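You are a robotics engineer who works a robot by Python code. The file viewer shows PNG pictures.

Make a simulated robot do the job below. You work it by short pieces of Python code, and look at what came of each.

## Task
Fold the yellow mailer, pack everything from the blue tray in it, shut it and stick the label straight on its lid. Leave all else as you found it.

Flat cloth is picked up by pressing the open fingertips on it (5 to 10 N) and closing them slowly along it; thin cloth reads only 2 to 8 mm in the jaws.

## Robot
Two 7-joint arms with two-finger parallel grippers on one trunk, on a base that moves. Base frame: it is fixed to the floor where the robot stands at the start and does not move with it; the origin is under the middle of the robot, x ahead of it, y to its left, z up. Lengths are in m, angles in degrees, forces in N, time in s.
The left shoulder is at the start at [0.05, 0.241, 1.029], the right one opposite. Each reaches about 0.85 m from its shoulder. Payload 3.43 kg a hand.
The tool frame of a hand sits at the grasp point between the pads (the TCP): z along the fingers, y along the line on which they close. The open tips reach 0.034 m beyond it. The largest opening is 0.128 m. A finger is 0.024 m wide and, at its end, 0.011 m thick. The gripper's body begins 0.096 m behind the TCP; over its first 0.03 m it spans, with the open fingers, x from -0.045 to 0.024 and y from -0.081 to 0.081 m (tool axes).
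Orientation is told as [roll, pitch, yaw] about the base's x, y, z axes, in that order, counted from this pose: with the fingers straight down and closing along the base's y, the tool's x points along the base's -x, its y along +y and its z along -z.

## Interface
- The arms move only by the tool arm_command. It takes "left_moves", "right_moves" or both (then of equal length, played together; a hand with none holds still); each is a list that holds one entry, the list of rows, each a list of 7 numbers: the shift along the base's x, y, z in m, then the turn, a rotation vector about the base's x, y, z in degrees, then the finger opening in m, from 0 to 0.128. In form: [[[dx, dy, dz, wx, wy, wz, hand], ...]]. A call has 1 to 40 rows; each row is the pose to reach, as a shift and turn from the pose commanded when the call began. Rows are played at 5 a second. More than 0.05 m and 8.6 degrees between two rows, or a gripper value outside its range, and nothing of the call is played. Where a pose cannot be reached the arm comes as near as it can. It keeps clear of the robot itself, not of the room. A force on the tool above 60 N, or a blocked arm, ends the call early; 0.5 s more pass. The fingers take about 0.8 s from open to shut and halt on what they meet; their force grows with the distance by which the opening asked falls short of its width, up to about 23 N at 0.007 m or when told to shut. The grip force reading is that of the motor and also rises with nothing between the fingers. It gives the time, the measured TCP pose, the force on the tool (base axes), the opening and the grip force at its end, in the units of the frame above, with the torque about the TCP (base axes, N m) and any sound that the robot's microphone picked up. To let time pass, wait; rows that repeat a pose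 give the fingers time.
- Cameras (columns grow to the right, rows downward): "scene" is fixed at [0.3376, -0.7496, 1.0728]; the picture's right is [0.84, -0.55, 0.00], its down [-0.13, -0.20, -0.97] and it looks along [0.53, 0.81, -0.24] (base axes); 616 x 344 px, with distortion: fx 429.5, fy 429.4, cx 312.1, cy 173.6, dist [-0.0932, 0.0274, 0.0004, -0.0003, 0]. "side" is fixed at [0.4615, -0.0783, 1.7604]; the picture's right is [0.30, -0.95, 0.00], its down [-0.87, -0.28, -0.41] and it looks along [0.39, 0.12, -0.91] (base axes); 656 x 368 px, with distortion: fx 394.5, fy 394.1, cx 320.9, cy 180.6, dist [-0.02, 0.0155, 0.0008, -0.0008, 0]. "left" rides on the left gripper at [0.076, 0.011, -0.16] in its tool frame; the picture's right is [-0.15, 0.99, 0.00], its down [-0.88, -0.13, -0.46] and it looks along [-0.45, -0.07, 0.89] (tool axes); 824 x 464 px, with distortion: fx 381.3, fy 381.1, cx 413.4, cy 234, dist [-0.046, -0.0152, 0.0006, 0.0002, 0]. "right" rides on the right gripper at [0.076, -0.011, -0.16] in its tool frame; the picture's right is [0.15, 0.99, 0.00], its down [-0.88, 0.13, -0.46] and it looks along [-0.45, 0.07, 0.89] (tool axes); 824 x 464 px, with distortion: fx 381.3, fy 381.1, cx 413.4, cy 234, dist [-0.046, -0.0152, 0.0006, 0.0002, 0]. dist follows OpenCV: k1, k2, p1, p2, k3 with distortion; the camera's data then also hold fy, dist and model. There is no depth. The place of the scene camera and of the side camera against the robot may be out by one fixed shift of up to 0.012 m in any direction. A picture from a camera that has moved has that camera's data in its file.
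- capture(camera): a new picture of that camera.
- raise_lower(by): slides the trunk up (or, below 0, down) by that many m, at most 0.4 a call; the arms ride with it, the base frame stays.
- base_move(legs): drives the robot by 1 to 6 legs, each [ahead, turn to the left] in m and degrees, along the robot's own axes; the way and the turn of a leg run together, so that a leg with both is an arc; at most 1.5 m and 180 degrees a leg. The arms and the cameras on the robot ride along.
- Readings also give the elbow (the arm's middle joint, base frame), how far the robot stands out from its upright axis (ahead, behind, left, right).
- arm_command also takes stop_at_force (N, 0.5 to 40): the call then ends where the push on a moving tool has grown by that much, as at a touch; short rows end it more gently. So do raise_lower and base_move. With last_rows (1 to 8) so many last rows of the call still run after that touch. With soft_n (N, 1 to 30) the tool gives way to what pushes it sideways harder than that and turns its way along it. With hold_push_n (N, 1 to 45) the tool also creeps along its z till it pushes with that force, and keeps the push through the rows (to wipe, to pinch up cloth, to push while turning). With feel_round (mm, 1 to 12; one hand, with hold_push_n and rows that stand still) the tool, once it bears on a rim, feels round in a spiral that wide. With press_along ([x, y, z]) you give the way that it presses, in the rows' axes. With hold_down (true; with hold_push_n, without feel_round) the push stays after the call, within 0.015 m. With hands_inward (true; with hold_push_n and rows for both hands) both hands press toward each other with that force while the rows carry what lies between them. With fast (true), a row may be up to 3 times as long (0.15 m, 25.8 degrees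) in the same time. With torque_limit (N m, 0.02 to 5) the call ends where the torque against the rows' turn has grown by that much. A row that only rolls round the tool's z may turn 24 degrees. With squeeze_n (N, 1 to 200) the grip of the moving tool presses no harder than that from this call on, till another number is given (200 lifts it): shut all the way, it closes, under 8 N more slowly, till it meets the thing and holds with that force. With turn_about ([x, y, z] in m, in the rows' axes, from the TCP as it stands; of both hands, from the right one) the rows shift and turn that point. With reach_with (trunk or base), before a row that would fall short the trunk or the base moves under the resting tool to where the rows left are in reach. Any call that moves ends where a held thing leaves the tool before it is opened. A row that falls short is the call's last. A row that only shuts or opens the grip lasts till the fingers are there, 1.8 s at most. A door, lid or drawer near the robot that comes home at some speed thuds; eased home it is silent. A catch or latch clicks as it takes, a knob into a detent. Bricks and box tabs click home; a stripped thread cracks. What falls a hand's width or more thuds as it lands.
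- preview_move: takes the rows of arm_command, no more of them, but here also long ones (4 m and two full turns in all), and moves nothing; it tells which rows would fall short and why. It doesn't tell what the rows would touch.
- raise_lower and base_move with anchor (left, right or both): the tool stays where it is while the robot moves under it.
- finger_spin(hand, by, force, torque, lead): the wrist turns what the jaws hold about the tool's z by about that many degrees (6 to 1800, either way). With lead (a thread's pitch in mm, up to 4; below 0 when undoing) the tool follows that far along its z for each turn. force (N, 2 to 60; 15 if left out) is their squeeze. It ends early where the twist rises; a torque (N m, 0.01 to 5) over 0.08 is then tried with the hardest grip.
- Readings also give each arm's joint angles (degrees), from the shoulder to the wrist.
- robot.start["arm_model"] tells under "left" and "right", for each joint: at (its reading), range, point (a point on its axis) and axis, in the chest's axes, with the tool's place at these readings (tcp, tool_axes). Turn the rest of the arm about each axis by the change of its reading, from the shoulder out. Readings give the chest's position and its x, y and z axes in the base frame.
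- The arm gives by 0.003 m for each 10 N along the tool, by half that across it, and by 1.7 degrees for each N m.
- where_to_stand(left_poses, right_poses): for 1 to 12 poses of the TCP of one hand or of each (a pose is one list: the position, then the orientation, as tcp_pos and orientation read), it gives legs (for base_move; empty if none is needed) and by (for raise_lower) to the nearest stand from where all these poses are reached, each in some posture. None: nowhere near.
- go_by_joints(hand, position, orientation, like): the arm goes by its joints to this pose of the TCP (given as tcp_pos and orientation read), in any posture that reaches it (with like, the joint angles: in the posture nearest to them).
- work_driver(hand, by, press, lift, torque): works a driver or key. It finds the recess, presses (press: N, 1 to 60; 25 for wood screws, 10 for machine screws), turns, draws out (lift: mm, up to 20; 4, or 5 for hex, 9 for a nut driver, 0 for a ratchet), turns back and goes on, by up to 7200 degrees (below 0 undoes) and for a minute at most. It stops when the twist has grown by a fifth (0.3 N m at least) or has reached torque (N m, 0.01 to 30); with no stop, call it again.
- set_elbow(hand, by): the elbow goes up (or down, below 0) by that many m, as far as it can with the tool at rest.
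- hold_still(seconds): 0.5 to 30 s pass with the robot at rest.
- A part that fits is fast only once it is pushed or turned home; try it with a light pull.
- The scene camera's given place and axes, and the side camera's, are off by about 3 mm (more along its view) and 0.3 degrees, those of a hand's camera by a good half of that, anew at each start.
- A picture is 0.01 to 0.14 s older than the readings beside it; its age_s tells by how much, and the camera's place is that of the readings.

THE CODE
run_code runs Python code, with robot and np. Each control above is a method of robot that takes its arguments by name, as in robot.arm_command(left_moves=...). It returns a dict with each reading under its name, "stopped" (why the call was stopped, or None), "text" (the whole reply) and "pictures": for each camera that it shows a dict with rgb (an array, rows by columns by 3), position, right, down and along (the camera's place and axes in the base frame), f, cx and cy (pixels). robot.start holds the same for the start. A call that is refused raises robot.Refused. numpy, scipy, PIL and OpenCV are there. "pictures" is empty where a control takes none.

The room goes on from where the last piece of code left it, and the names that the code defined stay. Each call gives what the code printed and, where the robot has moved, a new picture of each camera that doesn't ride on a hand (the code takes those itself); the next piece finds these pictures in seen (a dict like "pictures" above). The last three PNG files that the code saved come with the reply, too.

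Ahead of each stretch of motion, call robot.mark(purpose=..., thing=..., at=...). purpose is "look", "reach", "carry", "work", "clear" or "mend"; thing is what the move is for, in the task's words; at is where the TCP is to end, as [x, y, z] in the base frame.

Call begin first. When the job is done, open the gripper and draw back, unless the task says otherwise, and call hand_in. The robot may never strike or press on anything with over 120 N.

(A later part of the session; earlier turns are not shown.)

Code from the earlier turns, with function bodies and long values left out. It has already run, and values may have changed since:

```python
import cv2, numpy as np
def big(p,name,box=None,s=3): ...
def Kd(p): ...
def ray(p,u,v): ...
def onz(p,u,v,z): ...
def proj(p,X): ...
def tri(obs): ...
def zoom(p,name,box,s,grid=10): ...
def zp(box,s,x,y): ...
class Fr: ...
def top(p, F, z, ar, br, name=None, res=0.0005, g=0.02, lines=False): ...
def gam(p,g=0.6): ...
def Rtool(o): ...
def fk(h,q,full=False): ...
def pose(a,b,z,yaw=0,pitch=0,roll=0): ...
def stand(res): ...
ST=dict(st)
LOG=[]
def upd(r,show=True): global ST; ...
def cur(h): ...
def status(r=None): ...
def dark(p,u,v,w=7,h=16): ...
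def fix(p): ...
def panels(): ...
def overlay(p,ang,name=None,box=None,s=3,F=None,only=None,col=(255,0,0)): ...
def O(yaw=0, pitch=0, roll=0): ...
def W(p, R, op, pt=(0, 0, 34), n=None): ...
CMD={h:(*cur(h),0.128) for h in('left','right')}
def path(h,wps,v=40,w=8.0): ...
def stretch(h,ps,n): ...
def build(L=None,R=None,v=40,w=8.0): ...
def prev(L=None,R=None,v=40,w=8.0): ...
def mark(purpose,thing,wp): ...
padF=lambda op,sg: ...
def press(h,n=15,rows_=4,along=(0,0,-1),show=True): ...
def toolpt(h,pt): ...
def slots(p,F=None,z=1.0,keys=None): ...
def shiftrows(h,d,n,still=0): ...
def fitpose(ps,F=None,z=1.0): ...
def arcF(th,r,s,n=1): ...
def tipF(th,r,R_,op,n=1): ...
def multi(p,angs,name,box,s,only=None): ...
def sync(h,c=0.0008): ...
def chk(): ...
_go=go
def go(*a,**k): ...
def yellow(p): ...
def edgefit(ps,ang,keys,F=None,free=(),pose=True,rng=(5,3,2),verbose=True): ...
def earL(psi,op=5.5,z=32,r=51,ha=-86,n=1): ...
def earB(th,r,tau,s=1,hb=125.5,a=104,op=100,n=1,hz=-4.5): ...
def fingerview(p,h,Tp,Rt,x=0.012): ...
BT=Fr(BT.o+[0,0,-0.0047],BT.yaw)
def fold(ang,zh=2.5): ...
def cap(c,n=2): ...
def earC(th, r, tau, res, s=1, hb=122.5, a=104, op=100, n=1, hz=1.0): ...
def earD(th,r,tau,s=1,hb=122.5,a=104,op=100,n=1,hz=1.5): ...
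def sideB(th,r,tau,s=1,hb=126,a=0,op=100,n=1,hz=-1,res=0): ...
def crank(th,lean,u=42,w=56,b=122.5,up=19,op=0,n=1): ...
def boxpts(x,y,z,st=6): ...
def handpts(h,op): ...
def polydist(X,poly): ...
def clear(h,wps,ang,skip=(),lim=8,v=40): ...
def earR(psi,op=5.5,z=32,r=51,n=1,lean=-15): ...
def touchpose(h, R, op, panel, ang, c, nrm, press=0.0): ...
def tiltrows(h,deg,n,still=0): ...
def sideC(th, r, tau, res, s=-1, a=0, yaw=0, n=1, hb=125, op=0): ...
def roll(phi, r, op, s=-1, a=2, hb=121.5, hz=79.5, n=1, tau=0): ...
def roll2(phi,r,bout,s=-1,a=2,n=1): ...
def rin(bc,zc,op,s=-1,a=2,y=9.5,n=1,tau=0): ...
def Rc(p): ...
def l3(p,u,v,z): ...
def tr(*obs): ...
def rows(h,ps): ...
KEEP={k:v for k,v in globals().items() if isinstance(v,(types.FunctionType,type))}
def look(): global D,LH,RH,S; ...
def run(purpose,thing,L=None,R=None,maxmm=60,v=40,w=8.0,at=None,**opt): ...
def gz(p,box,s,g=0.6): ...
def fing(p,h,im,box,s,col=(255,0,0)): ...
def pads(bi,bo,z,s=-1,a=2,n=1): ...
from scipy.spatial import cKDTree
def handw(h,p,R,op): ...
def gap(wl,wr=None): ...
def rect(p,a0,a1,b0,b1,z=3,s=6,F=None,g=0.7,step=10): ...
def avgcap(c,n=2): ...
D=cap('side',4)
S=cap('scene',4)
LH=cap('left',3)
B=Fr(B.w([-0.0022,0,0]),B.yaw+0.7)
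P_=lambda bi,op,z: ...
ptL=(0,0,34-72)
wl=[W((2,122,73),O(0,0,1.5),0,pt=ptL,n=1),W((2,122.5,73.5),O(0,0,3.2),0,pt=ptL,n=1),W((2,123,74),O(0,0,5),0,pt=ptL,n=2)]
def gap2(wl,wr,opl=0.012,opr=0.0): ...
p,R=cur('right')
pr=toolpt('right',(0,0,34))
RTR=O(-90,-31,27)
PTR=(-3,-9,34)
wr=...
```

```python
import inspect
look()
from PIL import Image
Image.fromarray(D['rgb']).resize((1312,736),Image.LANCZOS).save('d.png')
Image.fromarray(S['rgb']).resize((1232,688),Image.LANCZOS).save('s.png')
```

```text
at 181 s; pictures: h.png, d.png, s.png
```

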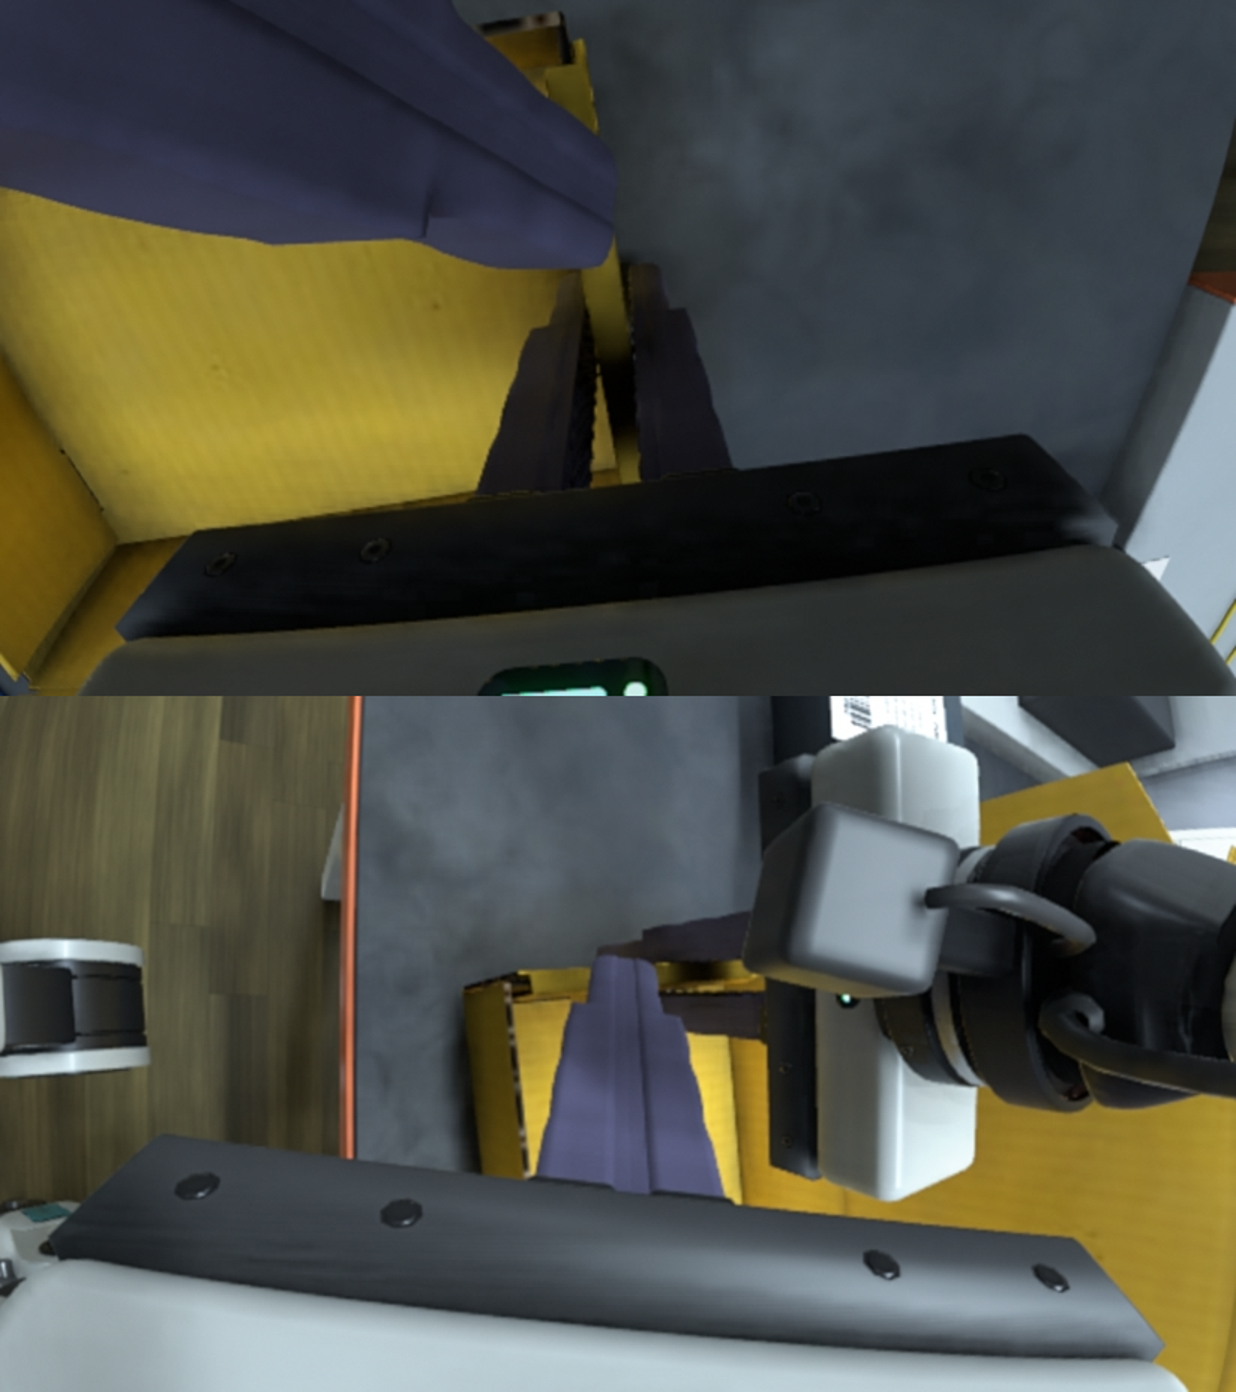

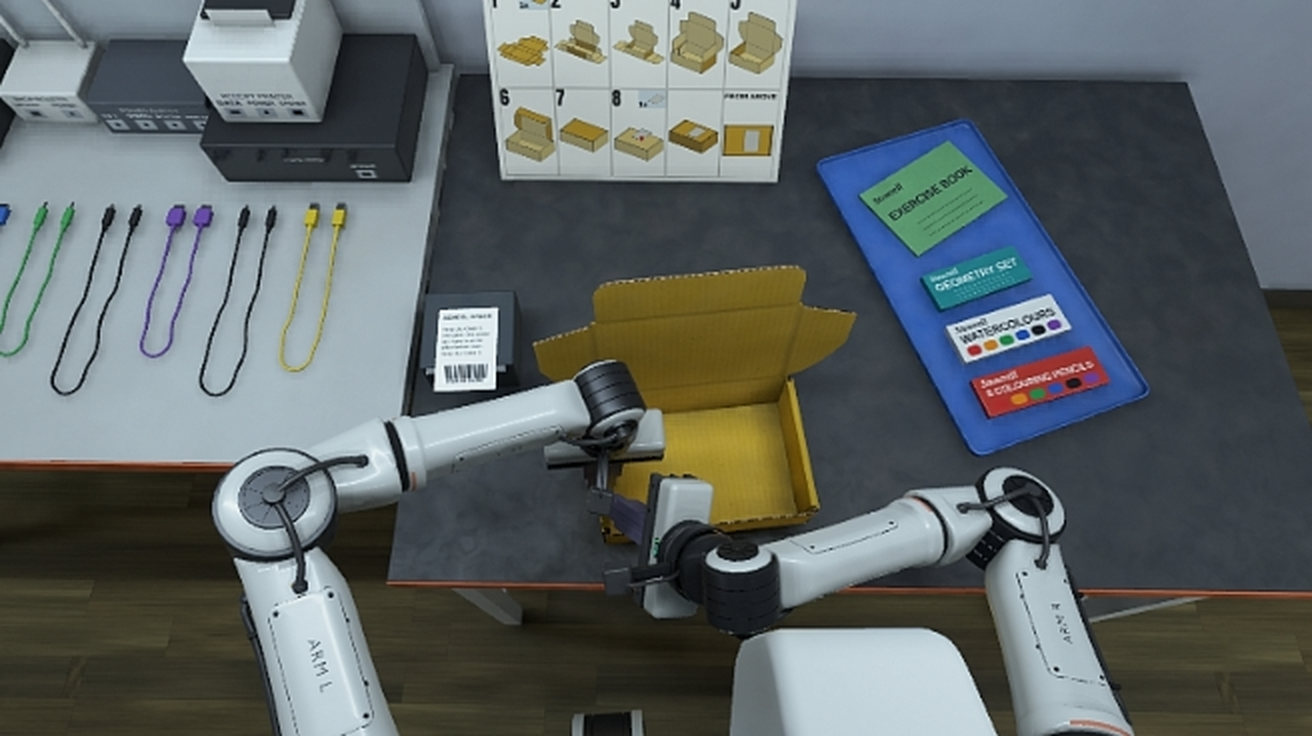

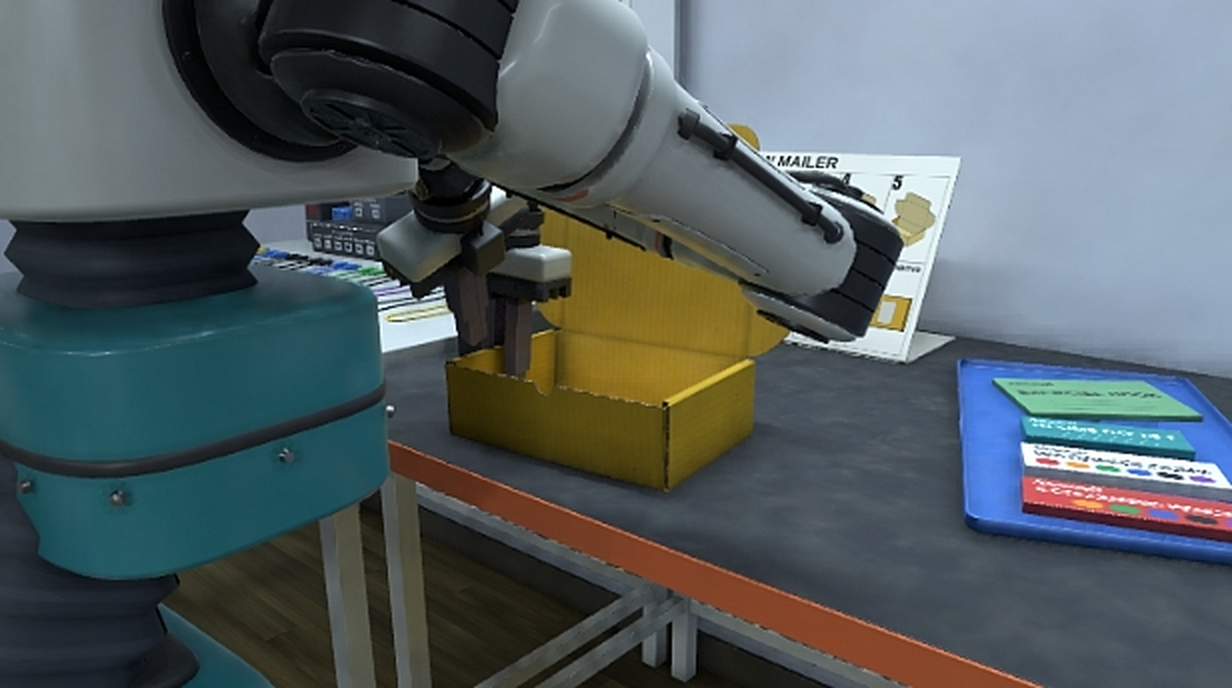

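```python
status()
print(LOG[-1])
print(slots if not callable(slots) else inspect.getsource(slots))
gz(LH,(0,150,450,464),3).save('a.png')
gz(D,(280,150,440,290),8).save('b.png')
gz(S,(200,140,400,260),6).save('c.png')
```

```text
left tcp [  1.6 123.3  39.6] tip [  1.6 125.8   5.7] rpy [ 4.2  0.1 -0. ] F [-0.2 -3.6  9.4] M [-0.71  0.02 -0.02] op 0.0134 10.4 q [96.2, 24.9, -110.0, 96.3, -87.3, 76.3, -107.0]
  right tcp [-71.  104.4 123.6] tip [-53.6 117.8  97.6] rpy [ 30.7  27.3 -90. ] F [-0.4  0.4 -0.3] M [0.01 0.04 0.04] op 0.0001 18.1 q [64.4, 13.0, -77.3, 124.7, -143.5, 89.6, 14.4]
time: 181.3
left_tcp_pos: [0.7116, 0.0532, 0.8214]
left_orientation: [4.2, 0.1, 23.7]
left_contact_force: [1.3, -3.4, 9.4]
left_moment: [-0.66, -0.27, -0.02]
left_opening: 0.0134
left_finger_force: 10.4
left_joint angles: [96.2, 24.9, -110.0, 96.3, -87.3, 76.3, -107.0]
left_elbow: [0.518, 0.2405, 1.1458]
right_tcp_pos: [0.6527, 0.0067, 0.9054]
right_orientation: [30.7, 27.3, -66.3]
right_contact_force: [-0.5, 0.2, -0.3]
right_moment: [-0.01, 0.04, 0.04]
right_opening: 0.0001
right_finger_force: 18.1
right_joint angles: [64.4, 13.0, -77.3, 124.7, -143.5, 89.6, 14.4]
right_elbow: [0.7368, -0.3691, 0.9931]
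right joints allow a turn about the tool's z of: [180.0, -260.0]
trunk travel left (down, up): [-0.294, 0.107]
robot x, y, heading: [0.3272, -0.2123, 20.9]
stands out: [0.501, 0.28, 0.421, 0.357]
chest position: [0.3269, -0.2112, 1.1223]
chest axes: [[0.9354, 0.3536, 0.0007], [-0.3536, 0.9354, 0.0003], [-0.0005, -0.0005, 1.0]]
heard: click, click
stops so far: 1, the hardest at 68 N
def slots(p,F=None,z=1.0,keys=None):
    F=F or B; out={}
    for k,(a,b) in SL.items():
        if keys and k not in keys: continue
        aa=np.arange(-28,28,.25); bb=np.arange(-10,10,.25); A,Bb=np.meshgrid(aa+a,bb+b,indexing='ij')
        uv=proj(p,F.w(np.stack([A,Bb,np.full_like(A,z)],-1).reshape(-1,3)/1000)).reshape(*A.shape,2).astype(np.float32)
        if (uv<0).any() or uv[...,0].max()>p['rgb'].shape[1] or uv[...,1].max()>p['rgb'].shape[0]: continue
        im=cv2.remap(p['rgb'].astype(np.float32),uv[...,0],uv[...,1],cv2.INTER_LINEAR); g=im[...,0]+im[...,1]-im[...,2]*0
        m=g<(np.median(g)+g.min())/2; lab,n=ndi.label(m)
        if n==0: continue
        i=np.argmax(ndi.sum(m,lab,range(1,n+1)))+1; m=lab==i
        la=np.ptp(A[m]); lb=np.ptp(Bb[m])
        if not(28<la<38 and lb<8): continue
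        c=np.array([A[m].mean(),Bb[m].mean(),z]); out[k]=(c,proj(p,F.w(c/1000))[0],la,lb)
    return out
at 181 s; pictures: a.png, b.png, c.png
```

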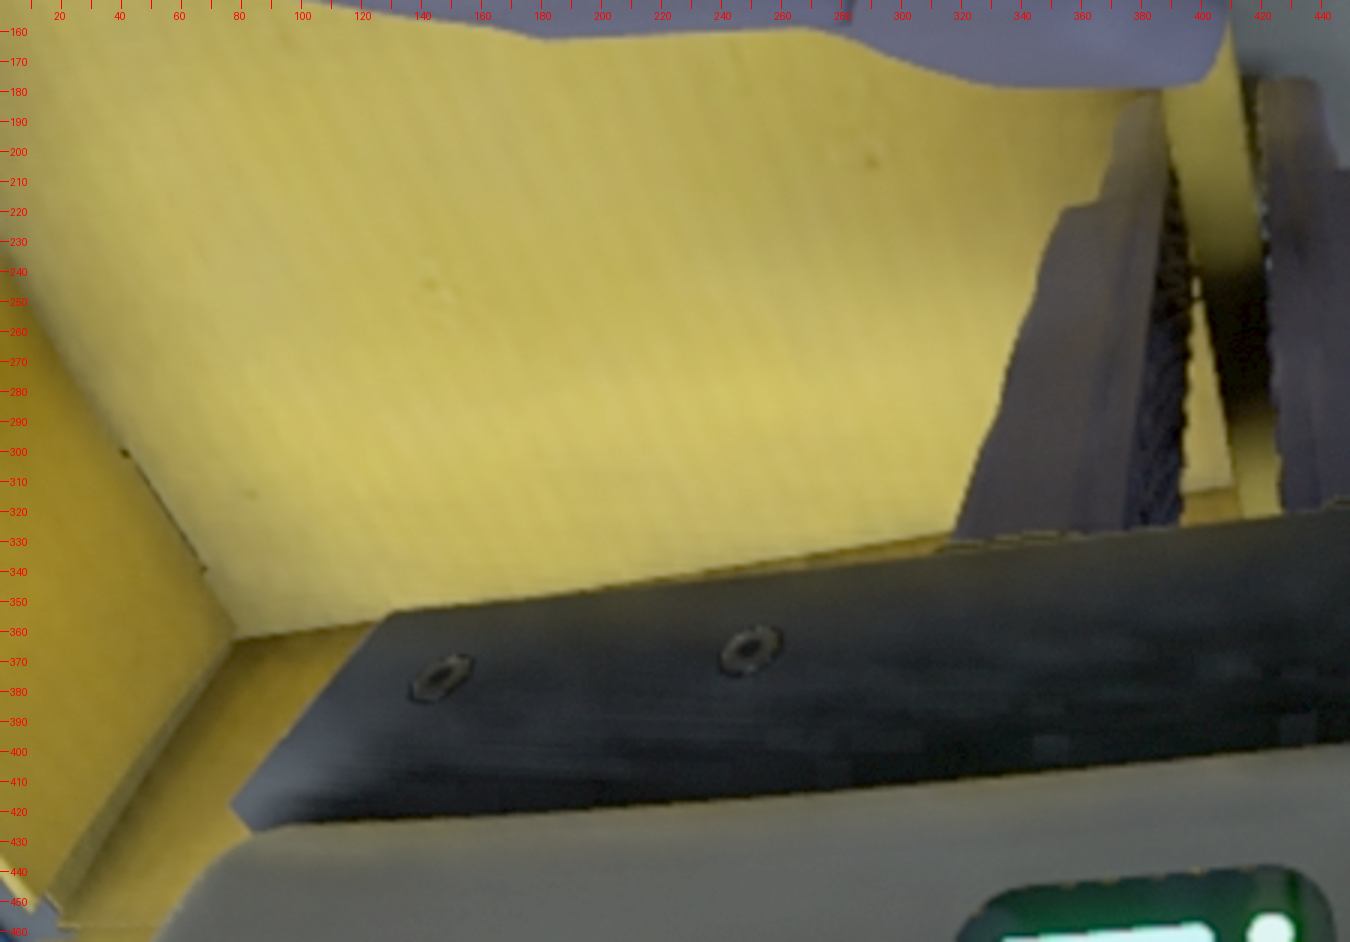

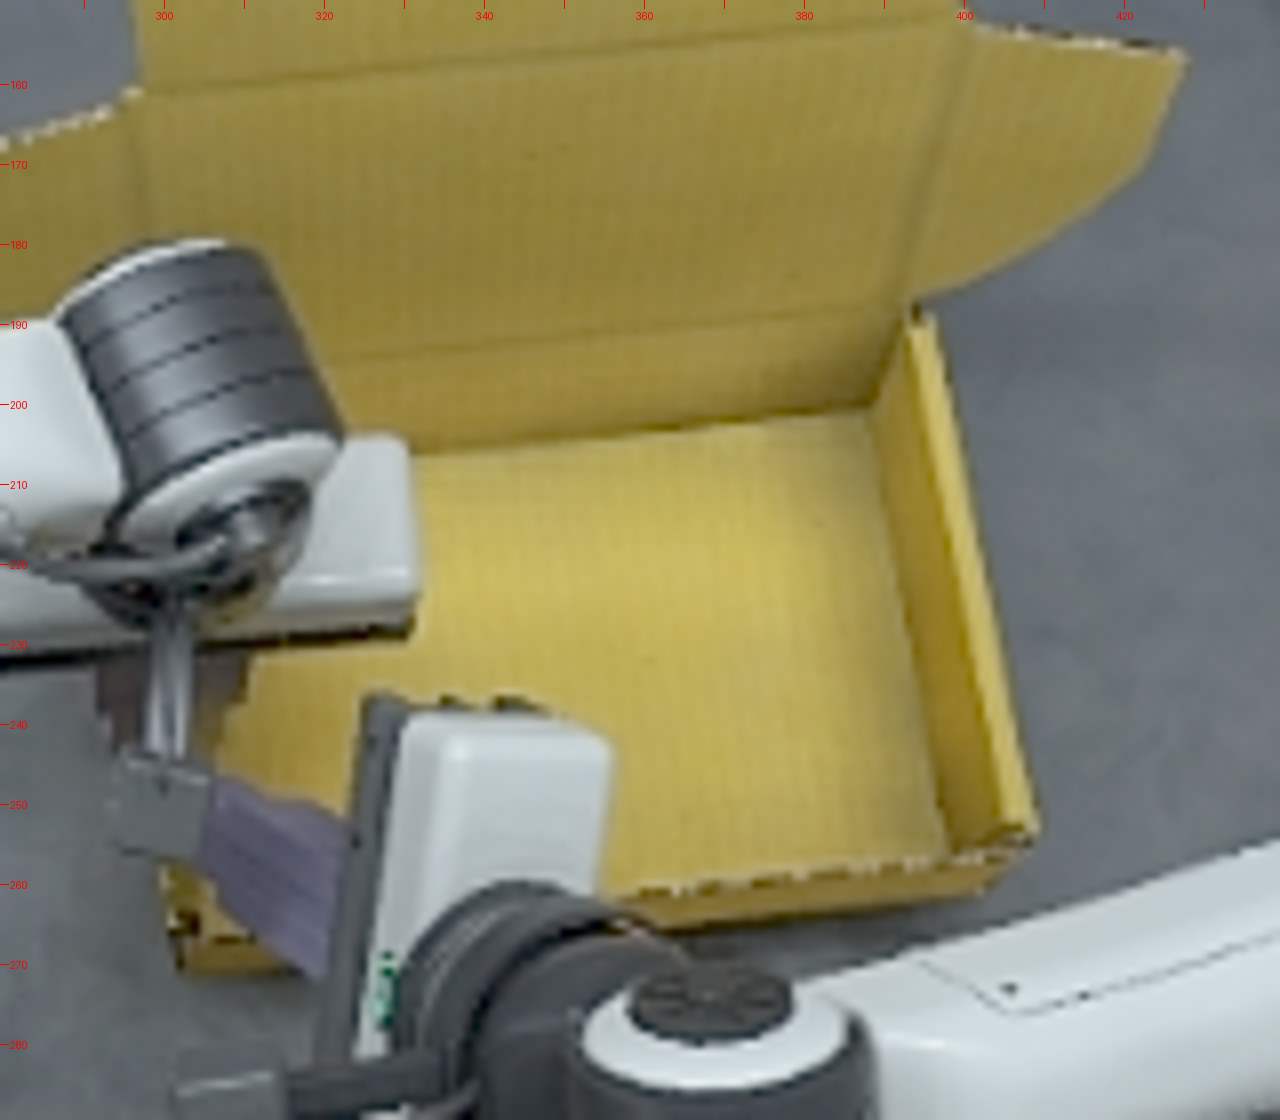

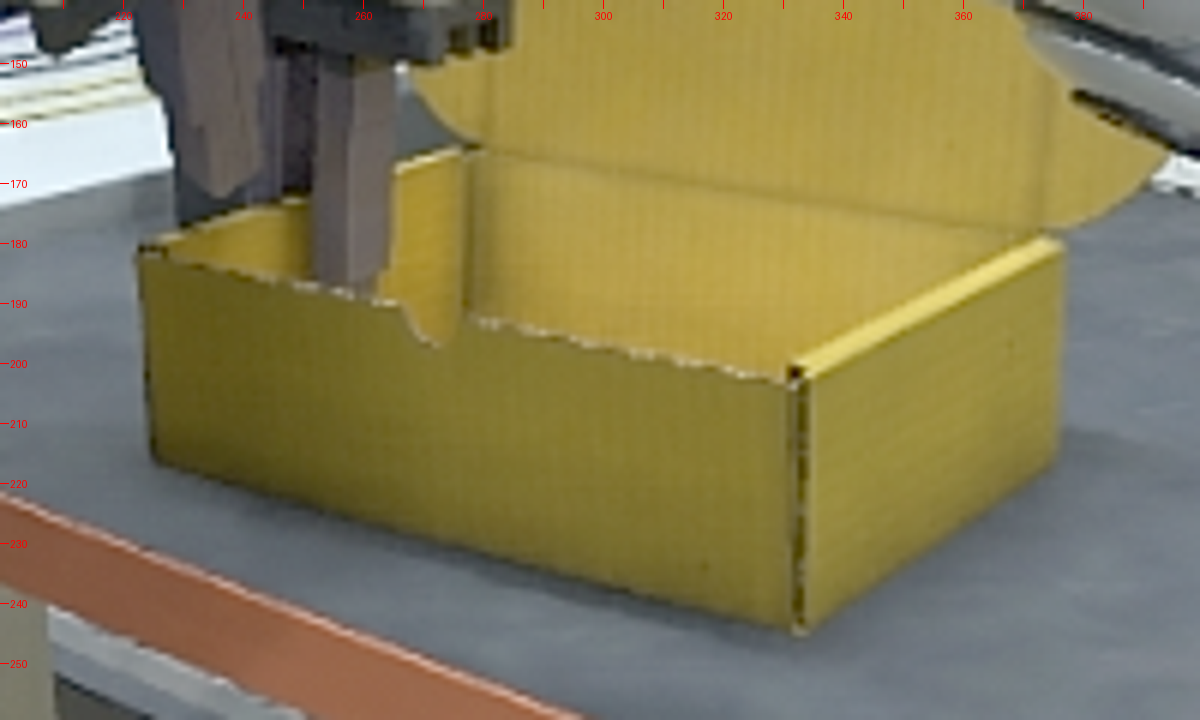

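```python
def capn(c,n=12):
    ps=[robot.capture(camera=c)['pictures'][c] for i in range(n)]
    p=dict(ps[0]); p['f32']=np.mean([q['rgb'].astype(np.float32) for q in ps],0); p['rgb']=np.clip(p['f32']+.5,0,255).astype(np.uint8); return p
Dn=capn('side',8); Sn=capn('scene',8)
gz(Dn,(400,50,580,235),7,g=0.8).save('a.png')
gz(Sn,(470,170,616,290),9,g=0.8).save('b.png')
rect(Dn,0,560,-640,-220,z=10,s=2.4,F=BT,step=20).save('c.png')
print(ST['time'])
```

```text
181.3
at 181 s; pictures: a.png, b.png, c.png
```

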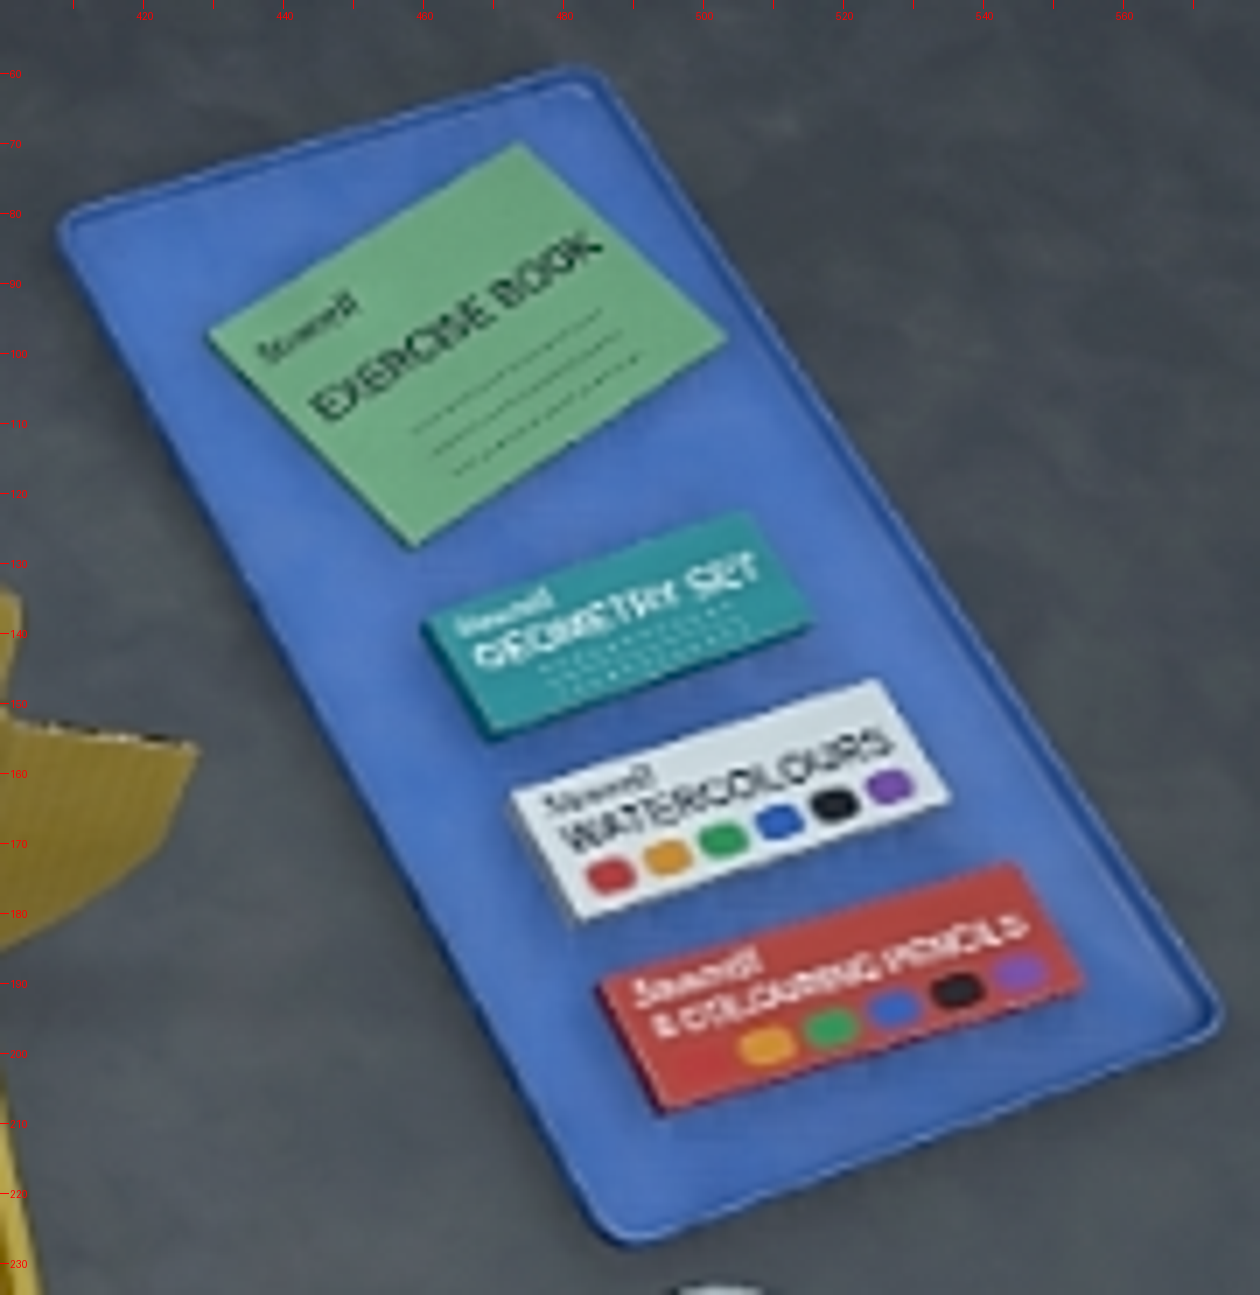

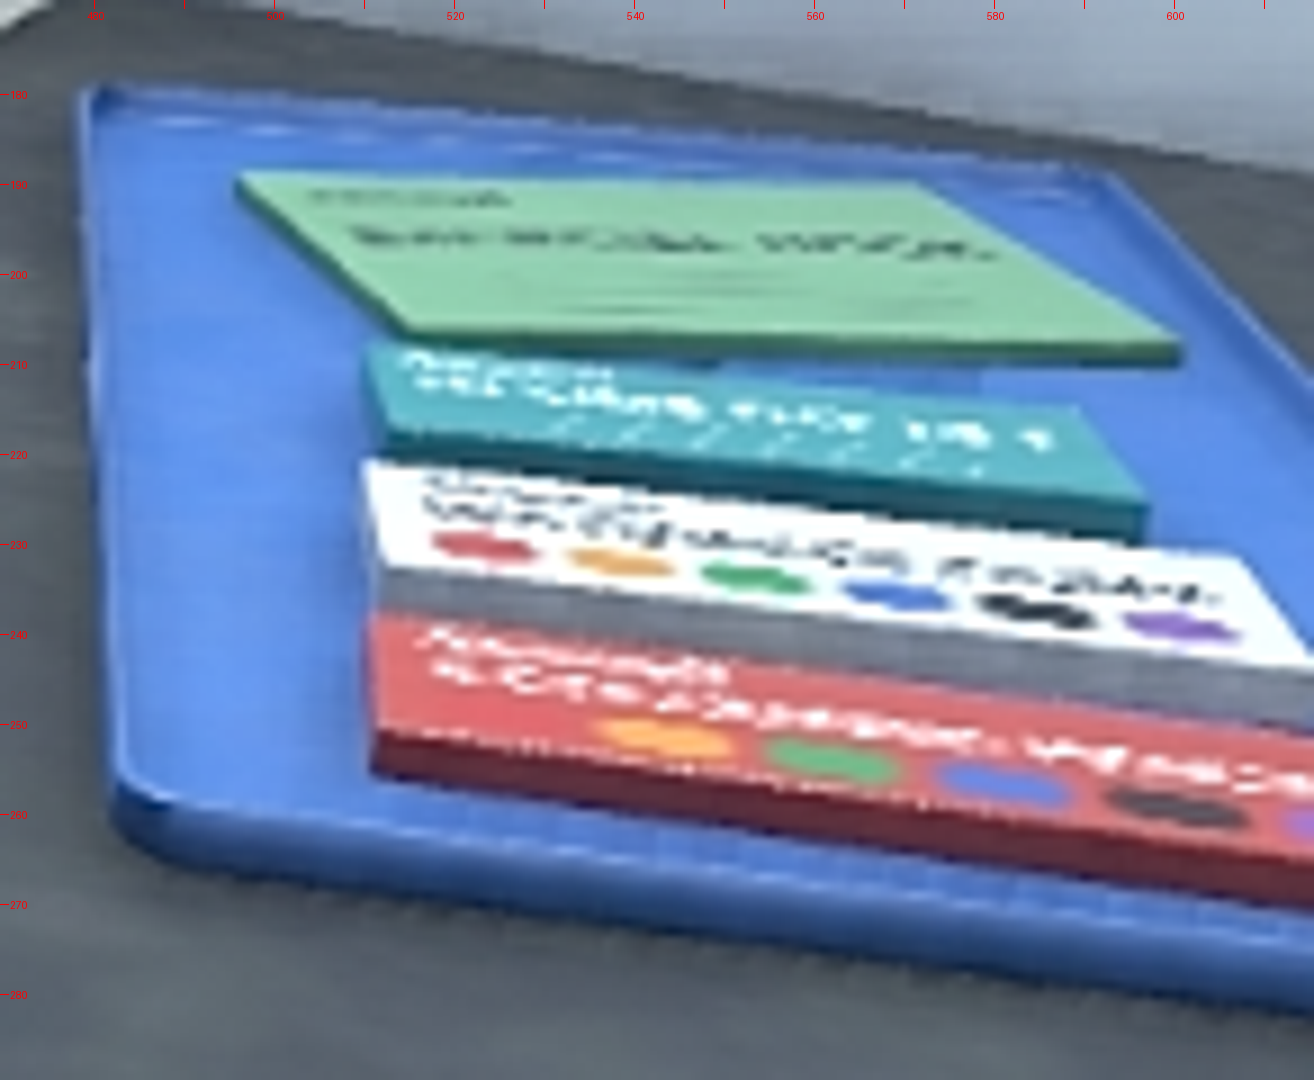

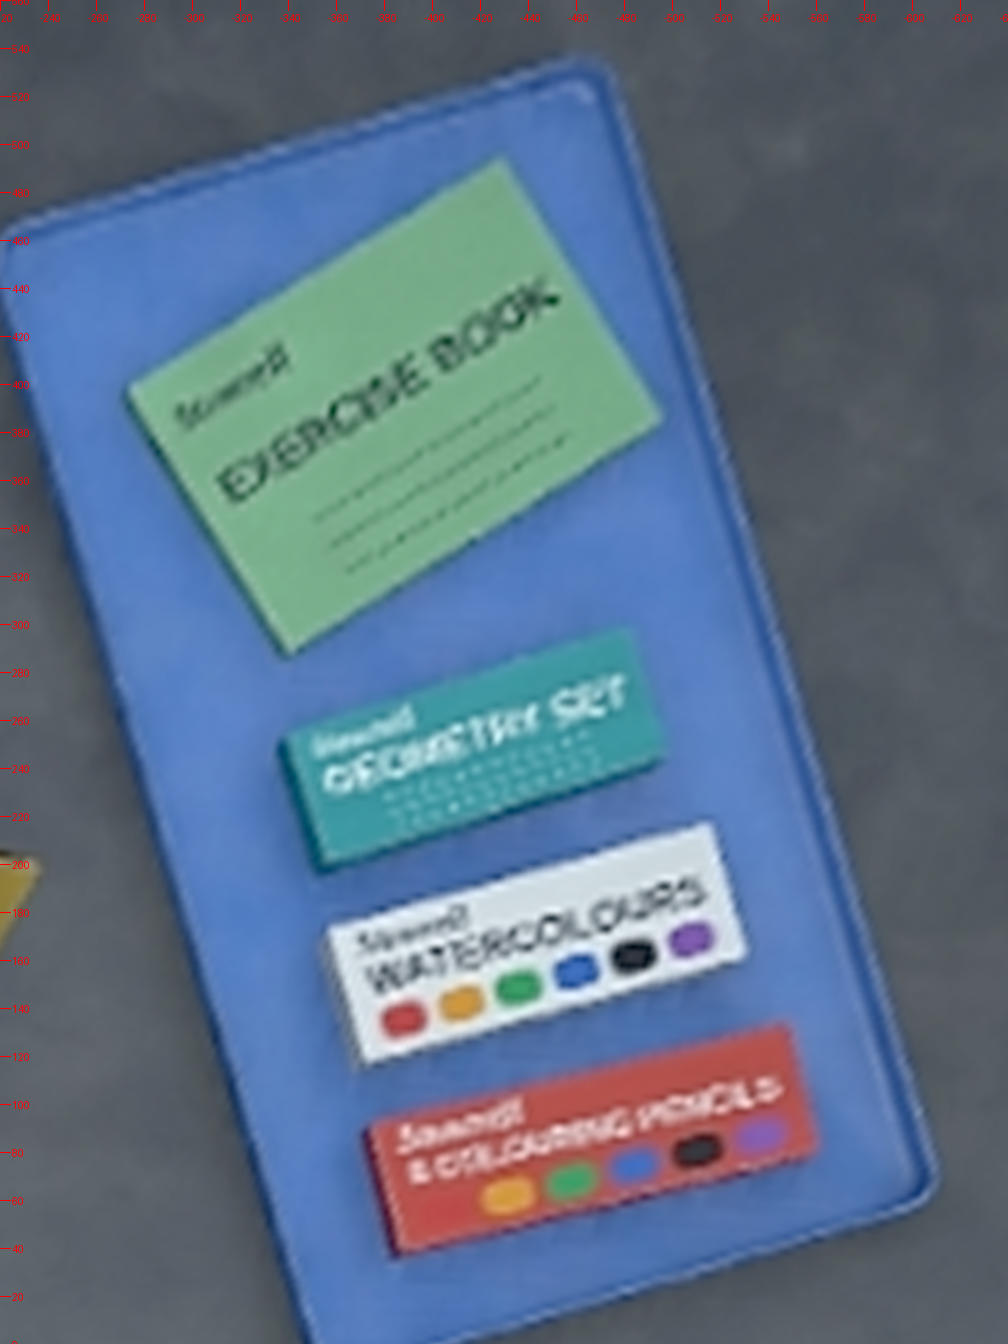

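```python
from scipy.optimize import least_squares
from scipy import ndimage as ndi
Dn=cap('side',8); Sn=cap('scene',8)
def rectc(x,z):
    a,b,th,L,Wd=x[:5]; c,s=np.cos(np.radians(th)),np.sin(np.radians(th))
    u=np.array([c,s]); v=np.array([-s,c])   # u short axis, v long axis
    P=[np.array([a,b])+i*u*Wd/2+j*v*L/2 for i,j in[(1,1),(-1,1),(-1,-1),(1,-1)]]  # RL FL FR RR
    return np.array([[*q,z] for q in P])
def renderbox(p,x,z0,z1,bb,ss=6,F=None):
    F=F or BT
    T=proj(p,F.w(rectc(x,z1)/1000)); Bm=proj(p,F.w(rectc(x,z0)/1000))
    u0,v0,u1,v1=bb; uu,vv=np.meshgrid(np.arange(u0,u1),np.arange(v0,v1))
    def cover(poly):
        poly=np.array(poly); ar=np.sum(poly[:,0]*np.roll(poly[:,1],-1)-poly[:,1]*np.roll(poly[:,0],-1)); sg=np.sign(ar)
        U,V=np.meshgrid(np.arange(u0*ss,u1*ss)/ss-0.5+0.5/ss,np.arange(v0*ss,v1*ss)/ss-0.5+0.5/ss)
        d=np.full(U.shape,1e9)
        for i in range(len(poly)):
            a,b=poly[i],poly[(i+1)%len(poly)]; e=(b-a)/np.linalg.norm(b-a)
            d=np.minimum(d,sg*(e[0]*(V-a[1])-e[1]*(U-a[0])))
        c=np.clip(d*ss+0.5,0,1); return c.reshape(v1-v0,ss,u1-u0,ss).mean((1,3)),sg
    top_,sg=cover(T); out=[top_]
    for i in range(4):
        j=(i+1)%4; c,s=cover([T[j],T[i],Bm[i],Bm[j]])
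        if s==sg: out.append(c)
    return out,T
def fitbox(p,x0,z0,z1,band=2.5,F=None,ss=4,fixz=True,lin=True):
    F=F or BT
    T=proj(p,F.w(np.vstack([rectc(x0,z1),rectc(x0,z0)])/1000)); H,Wd=p['rgb'].shape[:2]
    bb=(max(0,int(T[:,0].min())-7),max(0,int(T[:,1].min())-7),min(Wd,int(T[:,0].max())+8),min(H,int(T[:,1].max())+8))
    im=p['rgb'][bb[1]:bb[3],bb[0]:bb[2]].astype(float)/255
    if lin: im=im**2.2
    L,_=renderbox(p,x0,z0,z1,bb,ss,F); tot=sum(L)>0.5
    m=(ndi.distance_transform_edt(~tot)<=band)&(ndi.distance_transform_edt(L[0]>0.5)<=band)
    def res(x):
        L,_=renderbox(p,x,z0,z1 if fixz else x[6],bb,ss,F); L=[ndi.gaussian_filter(l,abs(x[5])) for l in L]; A=np.stack([l[m] for l in L]+[1-sum(L)[m]],1)
        from scipy.optimize import nnls
        c=np.stack([nnls(A,im[m][:,k])[0] for k in range(3)],1); return (A@c-im[m]).ravel()
    r=least_squares(res,list(x0[:5])+[0.5]+([] if fixz else [z1]),diff_step=None,x_scale=[1,1,.3,1,1,.1]+([] if fixz else [1]),loss='soft_l1',f_scale=0.02)
    return r.x,np.sqrt(np.mean(r.fun**2))
IT={'book':([391,-389,31,184,127],3,9),'geo':([246,-422,17,148,57],3,15),'water':([165,-446,16,165,59],3,15),'pen':([85,-467,13.5,180,55],3,12)}
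for k,(x0,z0,z1) in IT.items():
    for lin in (True,False):
        x,e=fitbox(Dn,x0,z0,z1,lin=lin); x,e=fitbox(Dn,x[:5],z0,z1,lin=lin); print(k,lin,x.round(2),round(e,4))
```

```text
book True [ 391.78 -388.55   31.71  185.08  129.88    0.45] 0.0251
book False [ 391.86 -388.65   31.71  185.43  130.22    0.43] 0.0275
geo True [ 245.84 -419.73   17.74  149.38   57.43    0.62] 0.0247
geo False [ 246.08 -419.91   17.76  149.75   57.55    0.51] 0.0305
water True [ 163.91 -445.19   15.54  164.55   57.29    0.  ] 0.0696
water False [ 1.6390e+02 -4.4524e+02  1.5570e+01  1.6520e+02  5.7880e+01  3.6000e-01] 0.0507
pen True [  83.63 -470.38   13.53  180.4    56.01    0.63] 0.0341
pen False [  83.71 -470.63   13.52  180.48   56.58    0.69] 0.0378
at 181 s; pictures: none, as the robot has not moved
```

```python
import json
am=robot.start['arm_model']; print(json.dumps(am)[:3000])
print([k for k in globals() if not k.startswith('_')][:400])
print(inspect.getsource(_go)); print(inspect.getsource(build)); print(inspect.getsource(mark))
print(BT.l(np.array([0.3272,-0.2123,0.78])), BT.l(np.array([0.3376,-0.7496,1.07])), BT.l(B.o), B.yaw, BT.yaw)
```

```text
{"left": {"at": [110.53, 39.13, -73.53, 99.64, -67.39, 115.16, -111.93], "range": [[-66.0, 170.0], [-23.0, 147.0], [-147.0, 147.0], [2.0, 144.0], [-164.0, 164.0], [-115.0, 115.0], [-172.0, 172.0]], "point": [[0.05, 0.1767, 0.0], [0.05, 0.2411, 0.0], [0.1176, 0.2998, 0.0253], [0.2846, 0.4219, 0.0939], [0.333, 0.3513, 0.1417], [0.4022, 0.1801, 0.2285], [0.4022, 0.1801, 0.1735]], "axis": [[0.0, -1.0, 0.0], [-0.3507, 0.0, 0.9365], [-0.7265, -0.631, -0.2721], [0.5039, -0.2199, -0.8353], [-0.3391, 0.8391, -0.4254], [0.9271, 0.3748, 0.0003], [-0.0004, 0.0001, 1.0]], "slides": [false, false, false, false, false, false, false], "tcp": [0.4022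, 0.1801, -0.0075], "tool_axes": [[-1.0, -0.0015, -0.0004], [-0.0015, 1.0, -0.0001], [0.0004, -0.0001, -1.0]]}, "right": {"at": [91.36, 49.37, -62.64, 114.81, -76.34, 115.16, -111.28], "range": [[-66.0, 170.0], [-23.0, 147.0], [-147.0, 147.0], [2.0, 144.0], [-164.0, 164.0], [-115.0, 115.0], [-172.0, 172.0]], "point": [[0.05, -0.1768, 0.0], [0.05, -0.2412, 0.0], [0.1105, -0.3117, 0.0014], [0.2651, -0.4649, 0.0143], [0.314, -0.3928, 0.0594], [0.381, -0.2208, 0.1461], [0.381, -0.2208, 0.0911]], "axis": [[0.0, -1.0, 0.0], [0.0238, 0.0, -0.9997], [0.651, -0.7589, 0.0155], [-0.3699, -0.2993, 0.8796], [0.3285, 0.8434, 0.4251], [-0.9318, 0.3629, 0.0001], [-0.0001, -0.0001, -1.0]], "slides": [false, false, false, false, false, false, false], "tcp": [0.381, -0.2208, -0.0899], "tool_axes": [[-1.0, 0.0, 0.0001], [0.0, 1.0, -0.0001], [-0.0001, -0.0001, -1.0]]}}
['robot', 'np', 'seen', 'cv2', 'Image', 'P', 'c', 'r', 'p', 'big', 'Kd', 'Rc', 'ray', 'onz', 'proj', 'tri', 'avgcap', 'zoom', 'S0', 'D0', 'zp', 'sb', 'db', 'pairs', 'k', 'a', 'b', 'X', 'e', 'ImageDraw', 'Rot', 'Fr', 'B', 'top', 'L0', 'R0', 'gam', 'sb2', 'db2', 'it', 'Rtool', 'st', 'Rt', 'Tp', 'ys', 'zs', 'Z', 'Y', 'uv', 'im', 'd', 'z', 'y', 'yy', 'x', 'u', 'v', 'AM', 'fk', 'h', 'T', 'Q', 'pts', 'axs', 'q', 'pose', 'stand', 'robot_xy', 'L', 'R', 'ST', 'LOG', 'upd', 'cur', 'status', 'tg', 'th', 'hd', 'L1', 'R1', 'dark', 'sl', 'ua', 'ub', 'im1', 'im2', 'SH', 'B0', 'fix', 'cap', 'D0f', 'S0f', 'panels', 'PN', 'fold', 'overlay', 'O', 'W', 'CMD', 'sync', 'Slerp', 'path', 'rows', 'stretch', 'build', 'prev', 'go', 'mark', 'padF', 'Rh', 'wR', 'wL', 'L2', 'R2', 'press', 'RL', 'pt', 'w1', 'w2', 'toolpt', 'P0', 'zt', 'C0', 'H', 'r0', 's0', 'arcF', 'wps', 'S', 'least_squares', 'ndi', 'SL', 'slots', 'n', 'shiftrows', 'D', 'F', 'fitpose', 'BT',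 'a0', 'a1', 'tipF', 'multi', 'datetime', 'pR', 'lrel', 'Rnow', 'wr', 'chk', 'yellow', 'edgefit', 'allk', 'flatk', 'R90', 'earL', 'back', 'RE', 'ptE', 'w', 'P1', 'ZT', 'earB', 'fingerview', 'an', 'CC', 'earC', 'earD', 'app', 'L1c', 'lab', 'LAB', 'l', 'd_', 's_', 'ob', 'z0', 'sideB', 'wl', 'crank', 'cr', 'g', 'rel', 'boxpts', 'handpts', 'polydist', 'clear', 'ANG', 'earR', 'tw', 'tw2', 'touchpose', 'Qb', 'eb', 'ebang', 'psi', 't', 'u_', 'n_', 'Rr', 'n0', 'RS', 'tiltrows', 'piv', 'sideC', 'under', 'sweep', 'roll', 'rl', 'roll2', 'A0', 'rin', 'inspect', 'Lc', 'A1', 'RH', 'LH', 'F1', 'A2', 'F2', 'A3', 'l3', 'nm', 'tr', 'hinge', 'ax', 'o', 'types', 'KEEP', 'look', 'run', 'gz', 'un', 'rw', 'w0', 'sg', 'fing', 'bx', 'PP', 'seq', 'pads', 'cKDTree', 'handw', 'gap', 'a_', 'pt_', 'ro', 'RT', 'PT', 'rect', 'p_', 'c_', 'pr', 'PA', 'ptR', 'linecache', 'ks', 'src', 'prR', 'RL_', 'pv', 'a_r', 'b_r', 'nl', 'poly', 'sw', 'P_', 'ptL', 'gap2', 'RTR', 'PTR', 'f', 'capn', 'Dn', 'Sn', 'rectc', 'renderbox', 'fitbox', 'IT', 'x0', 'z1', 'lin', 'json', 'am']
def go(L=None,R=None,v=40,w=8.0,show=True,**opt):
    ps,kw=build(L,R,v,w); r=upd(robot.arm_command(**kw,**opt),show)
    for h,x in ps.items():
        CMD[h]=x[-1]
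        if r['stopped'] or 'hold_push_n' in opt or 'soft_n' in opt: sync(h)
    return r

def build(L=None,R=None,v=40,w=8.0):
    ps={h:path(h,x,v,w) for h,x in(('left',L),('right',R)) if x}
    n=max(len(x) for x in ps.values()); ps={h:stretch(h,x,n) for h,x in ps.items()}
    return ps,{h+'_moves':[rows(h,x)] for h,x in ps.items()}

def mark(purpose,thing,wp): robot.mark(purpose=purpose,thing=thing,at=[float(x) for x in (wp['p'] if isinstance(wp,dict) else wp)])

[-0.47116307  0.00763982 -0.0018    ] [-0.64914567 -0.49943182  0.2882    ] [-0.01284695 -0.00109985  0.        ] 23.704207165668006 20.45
at 181 s; pictures: none, as the robot has not moved
```

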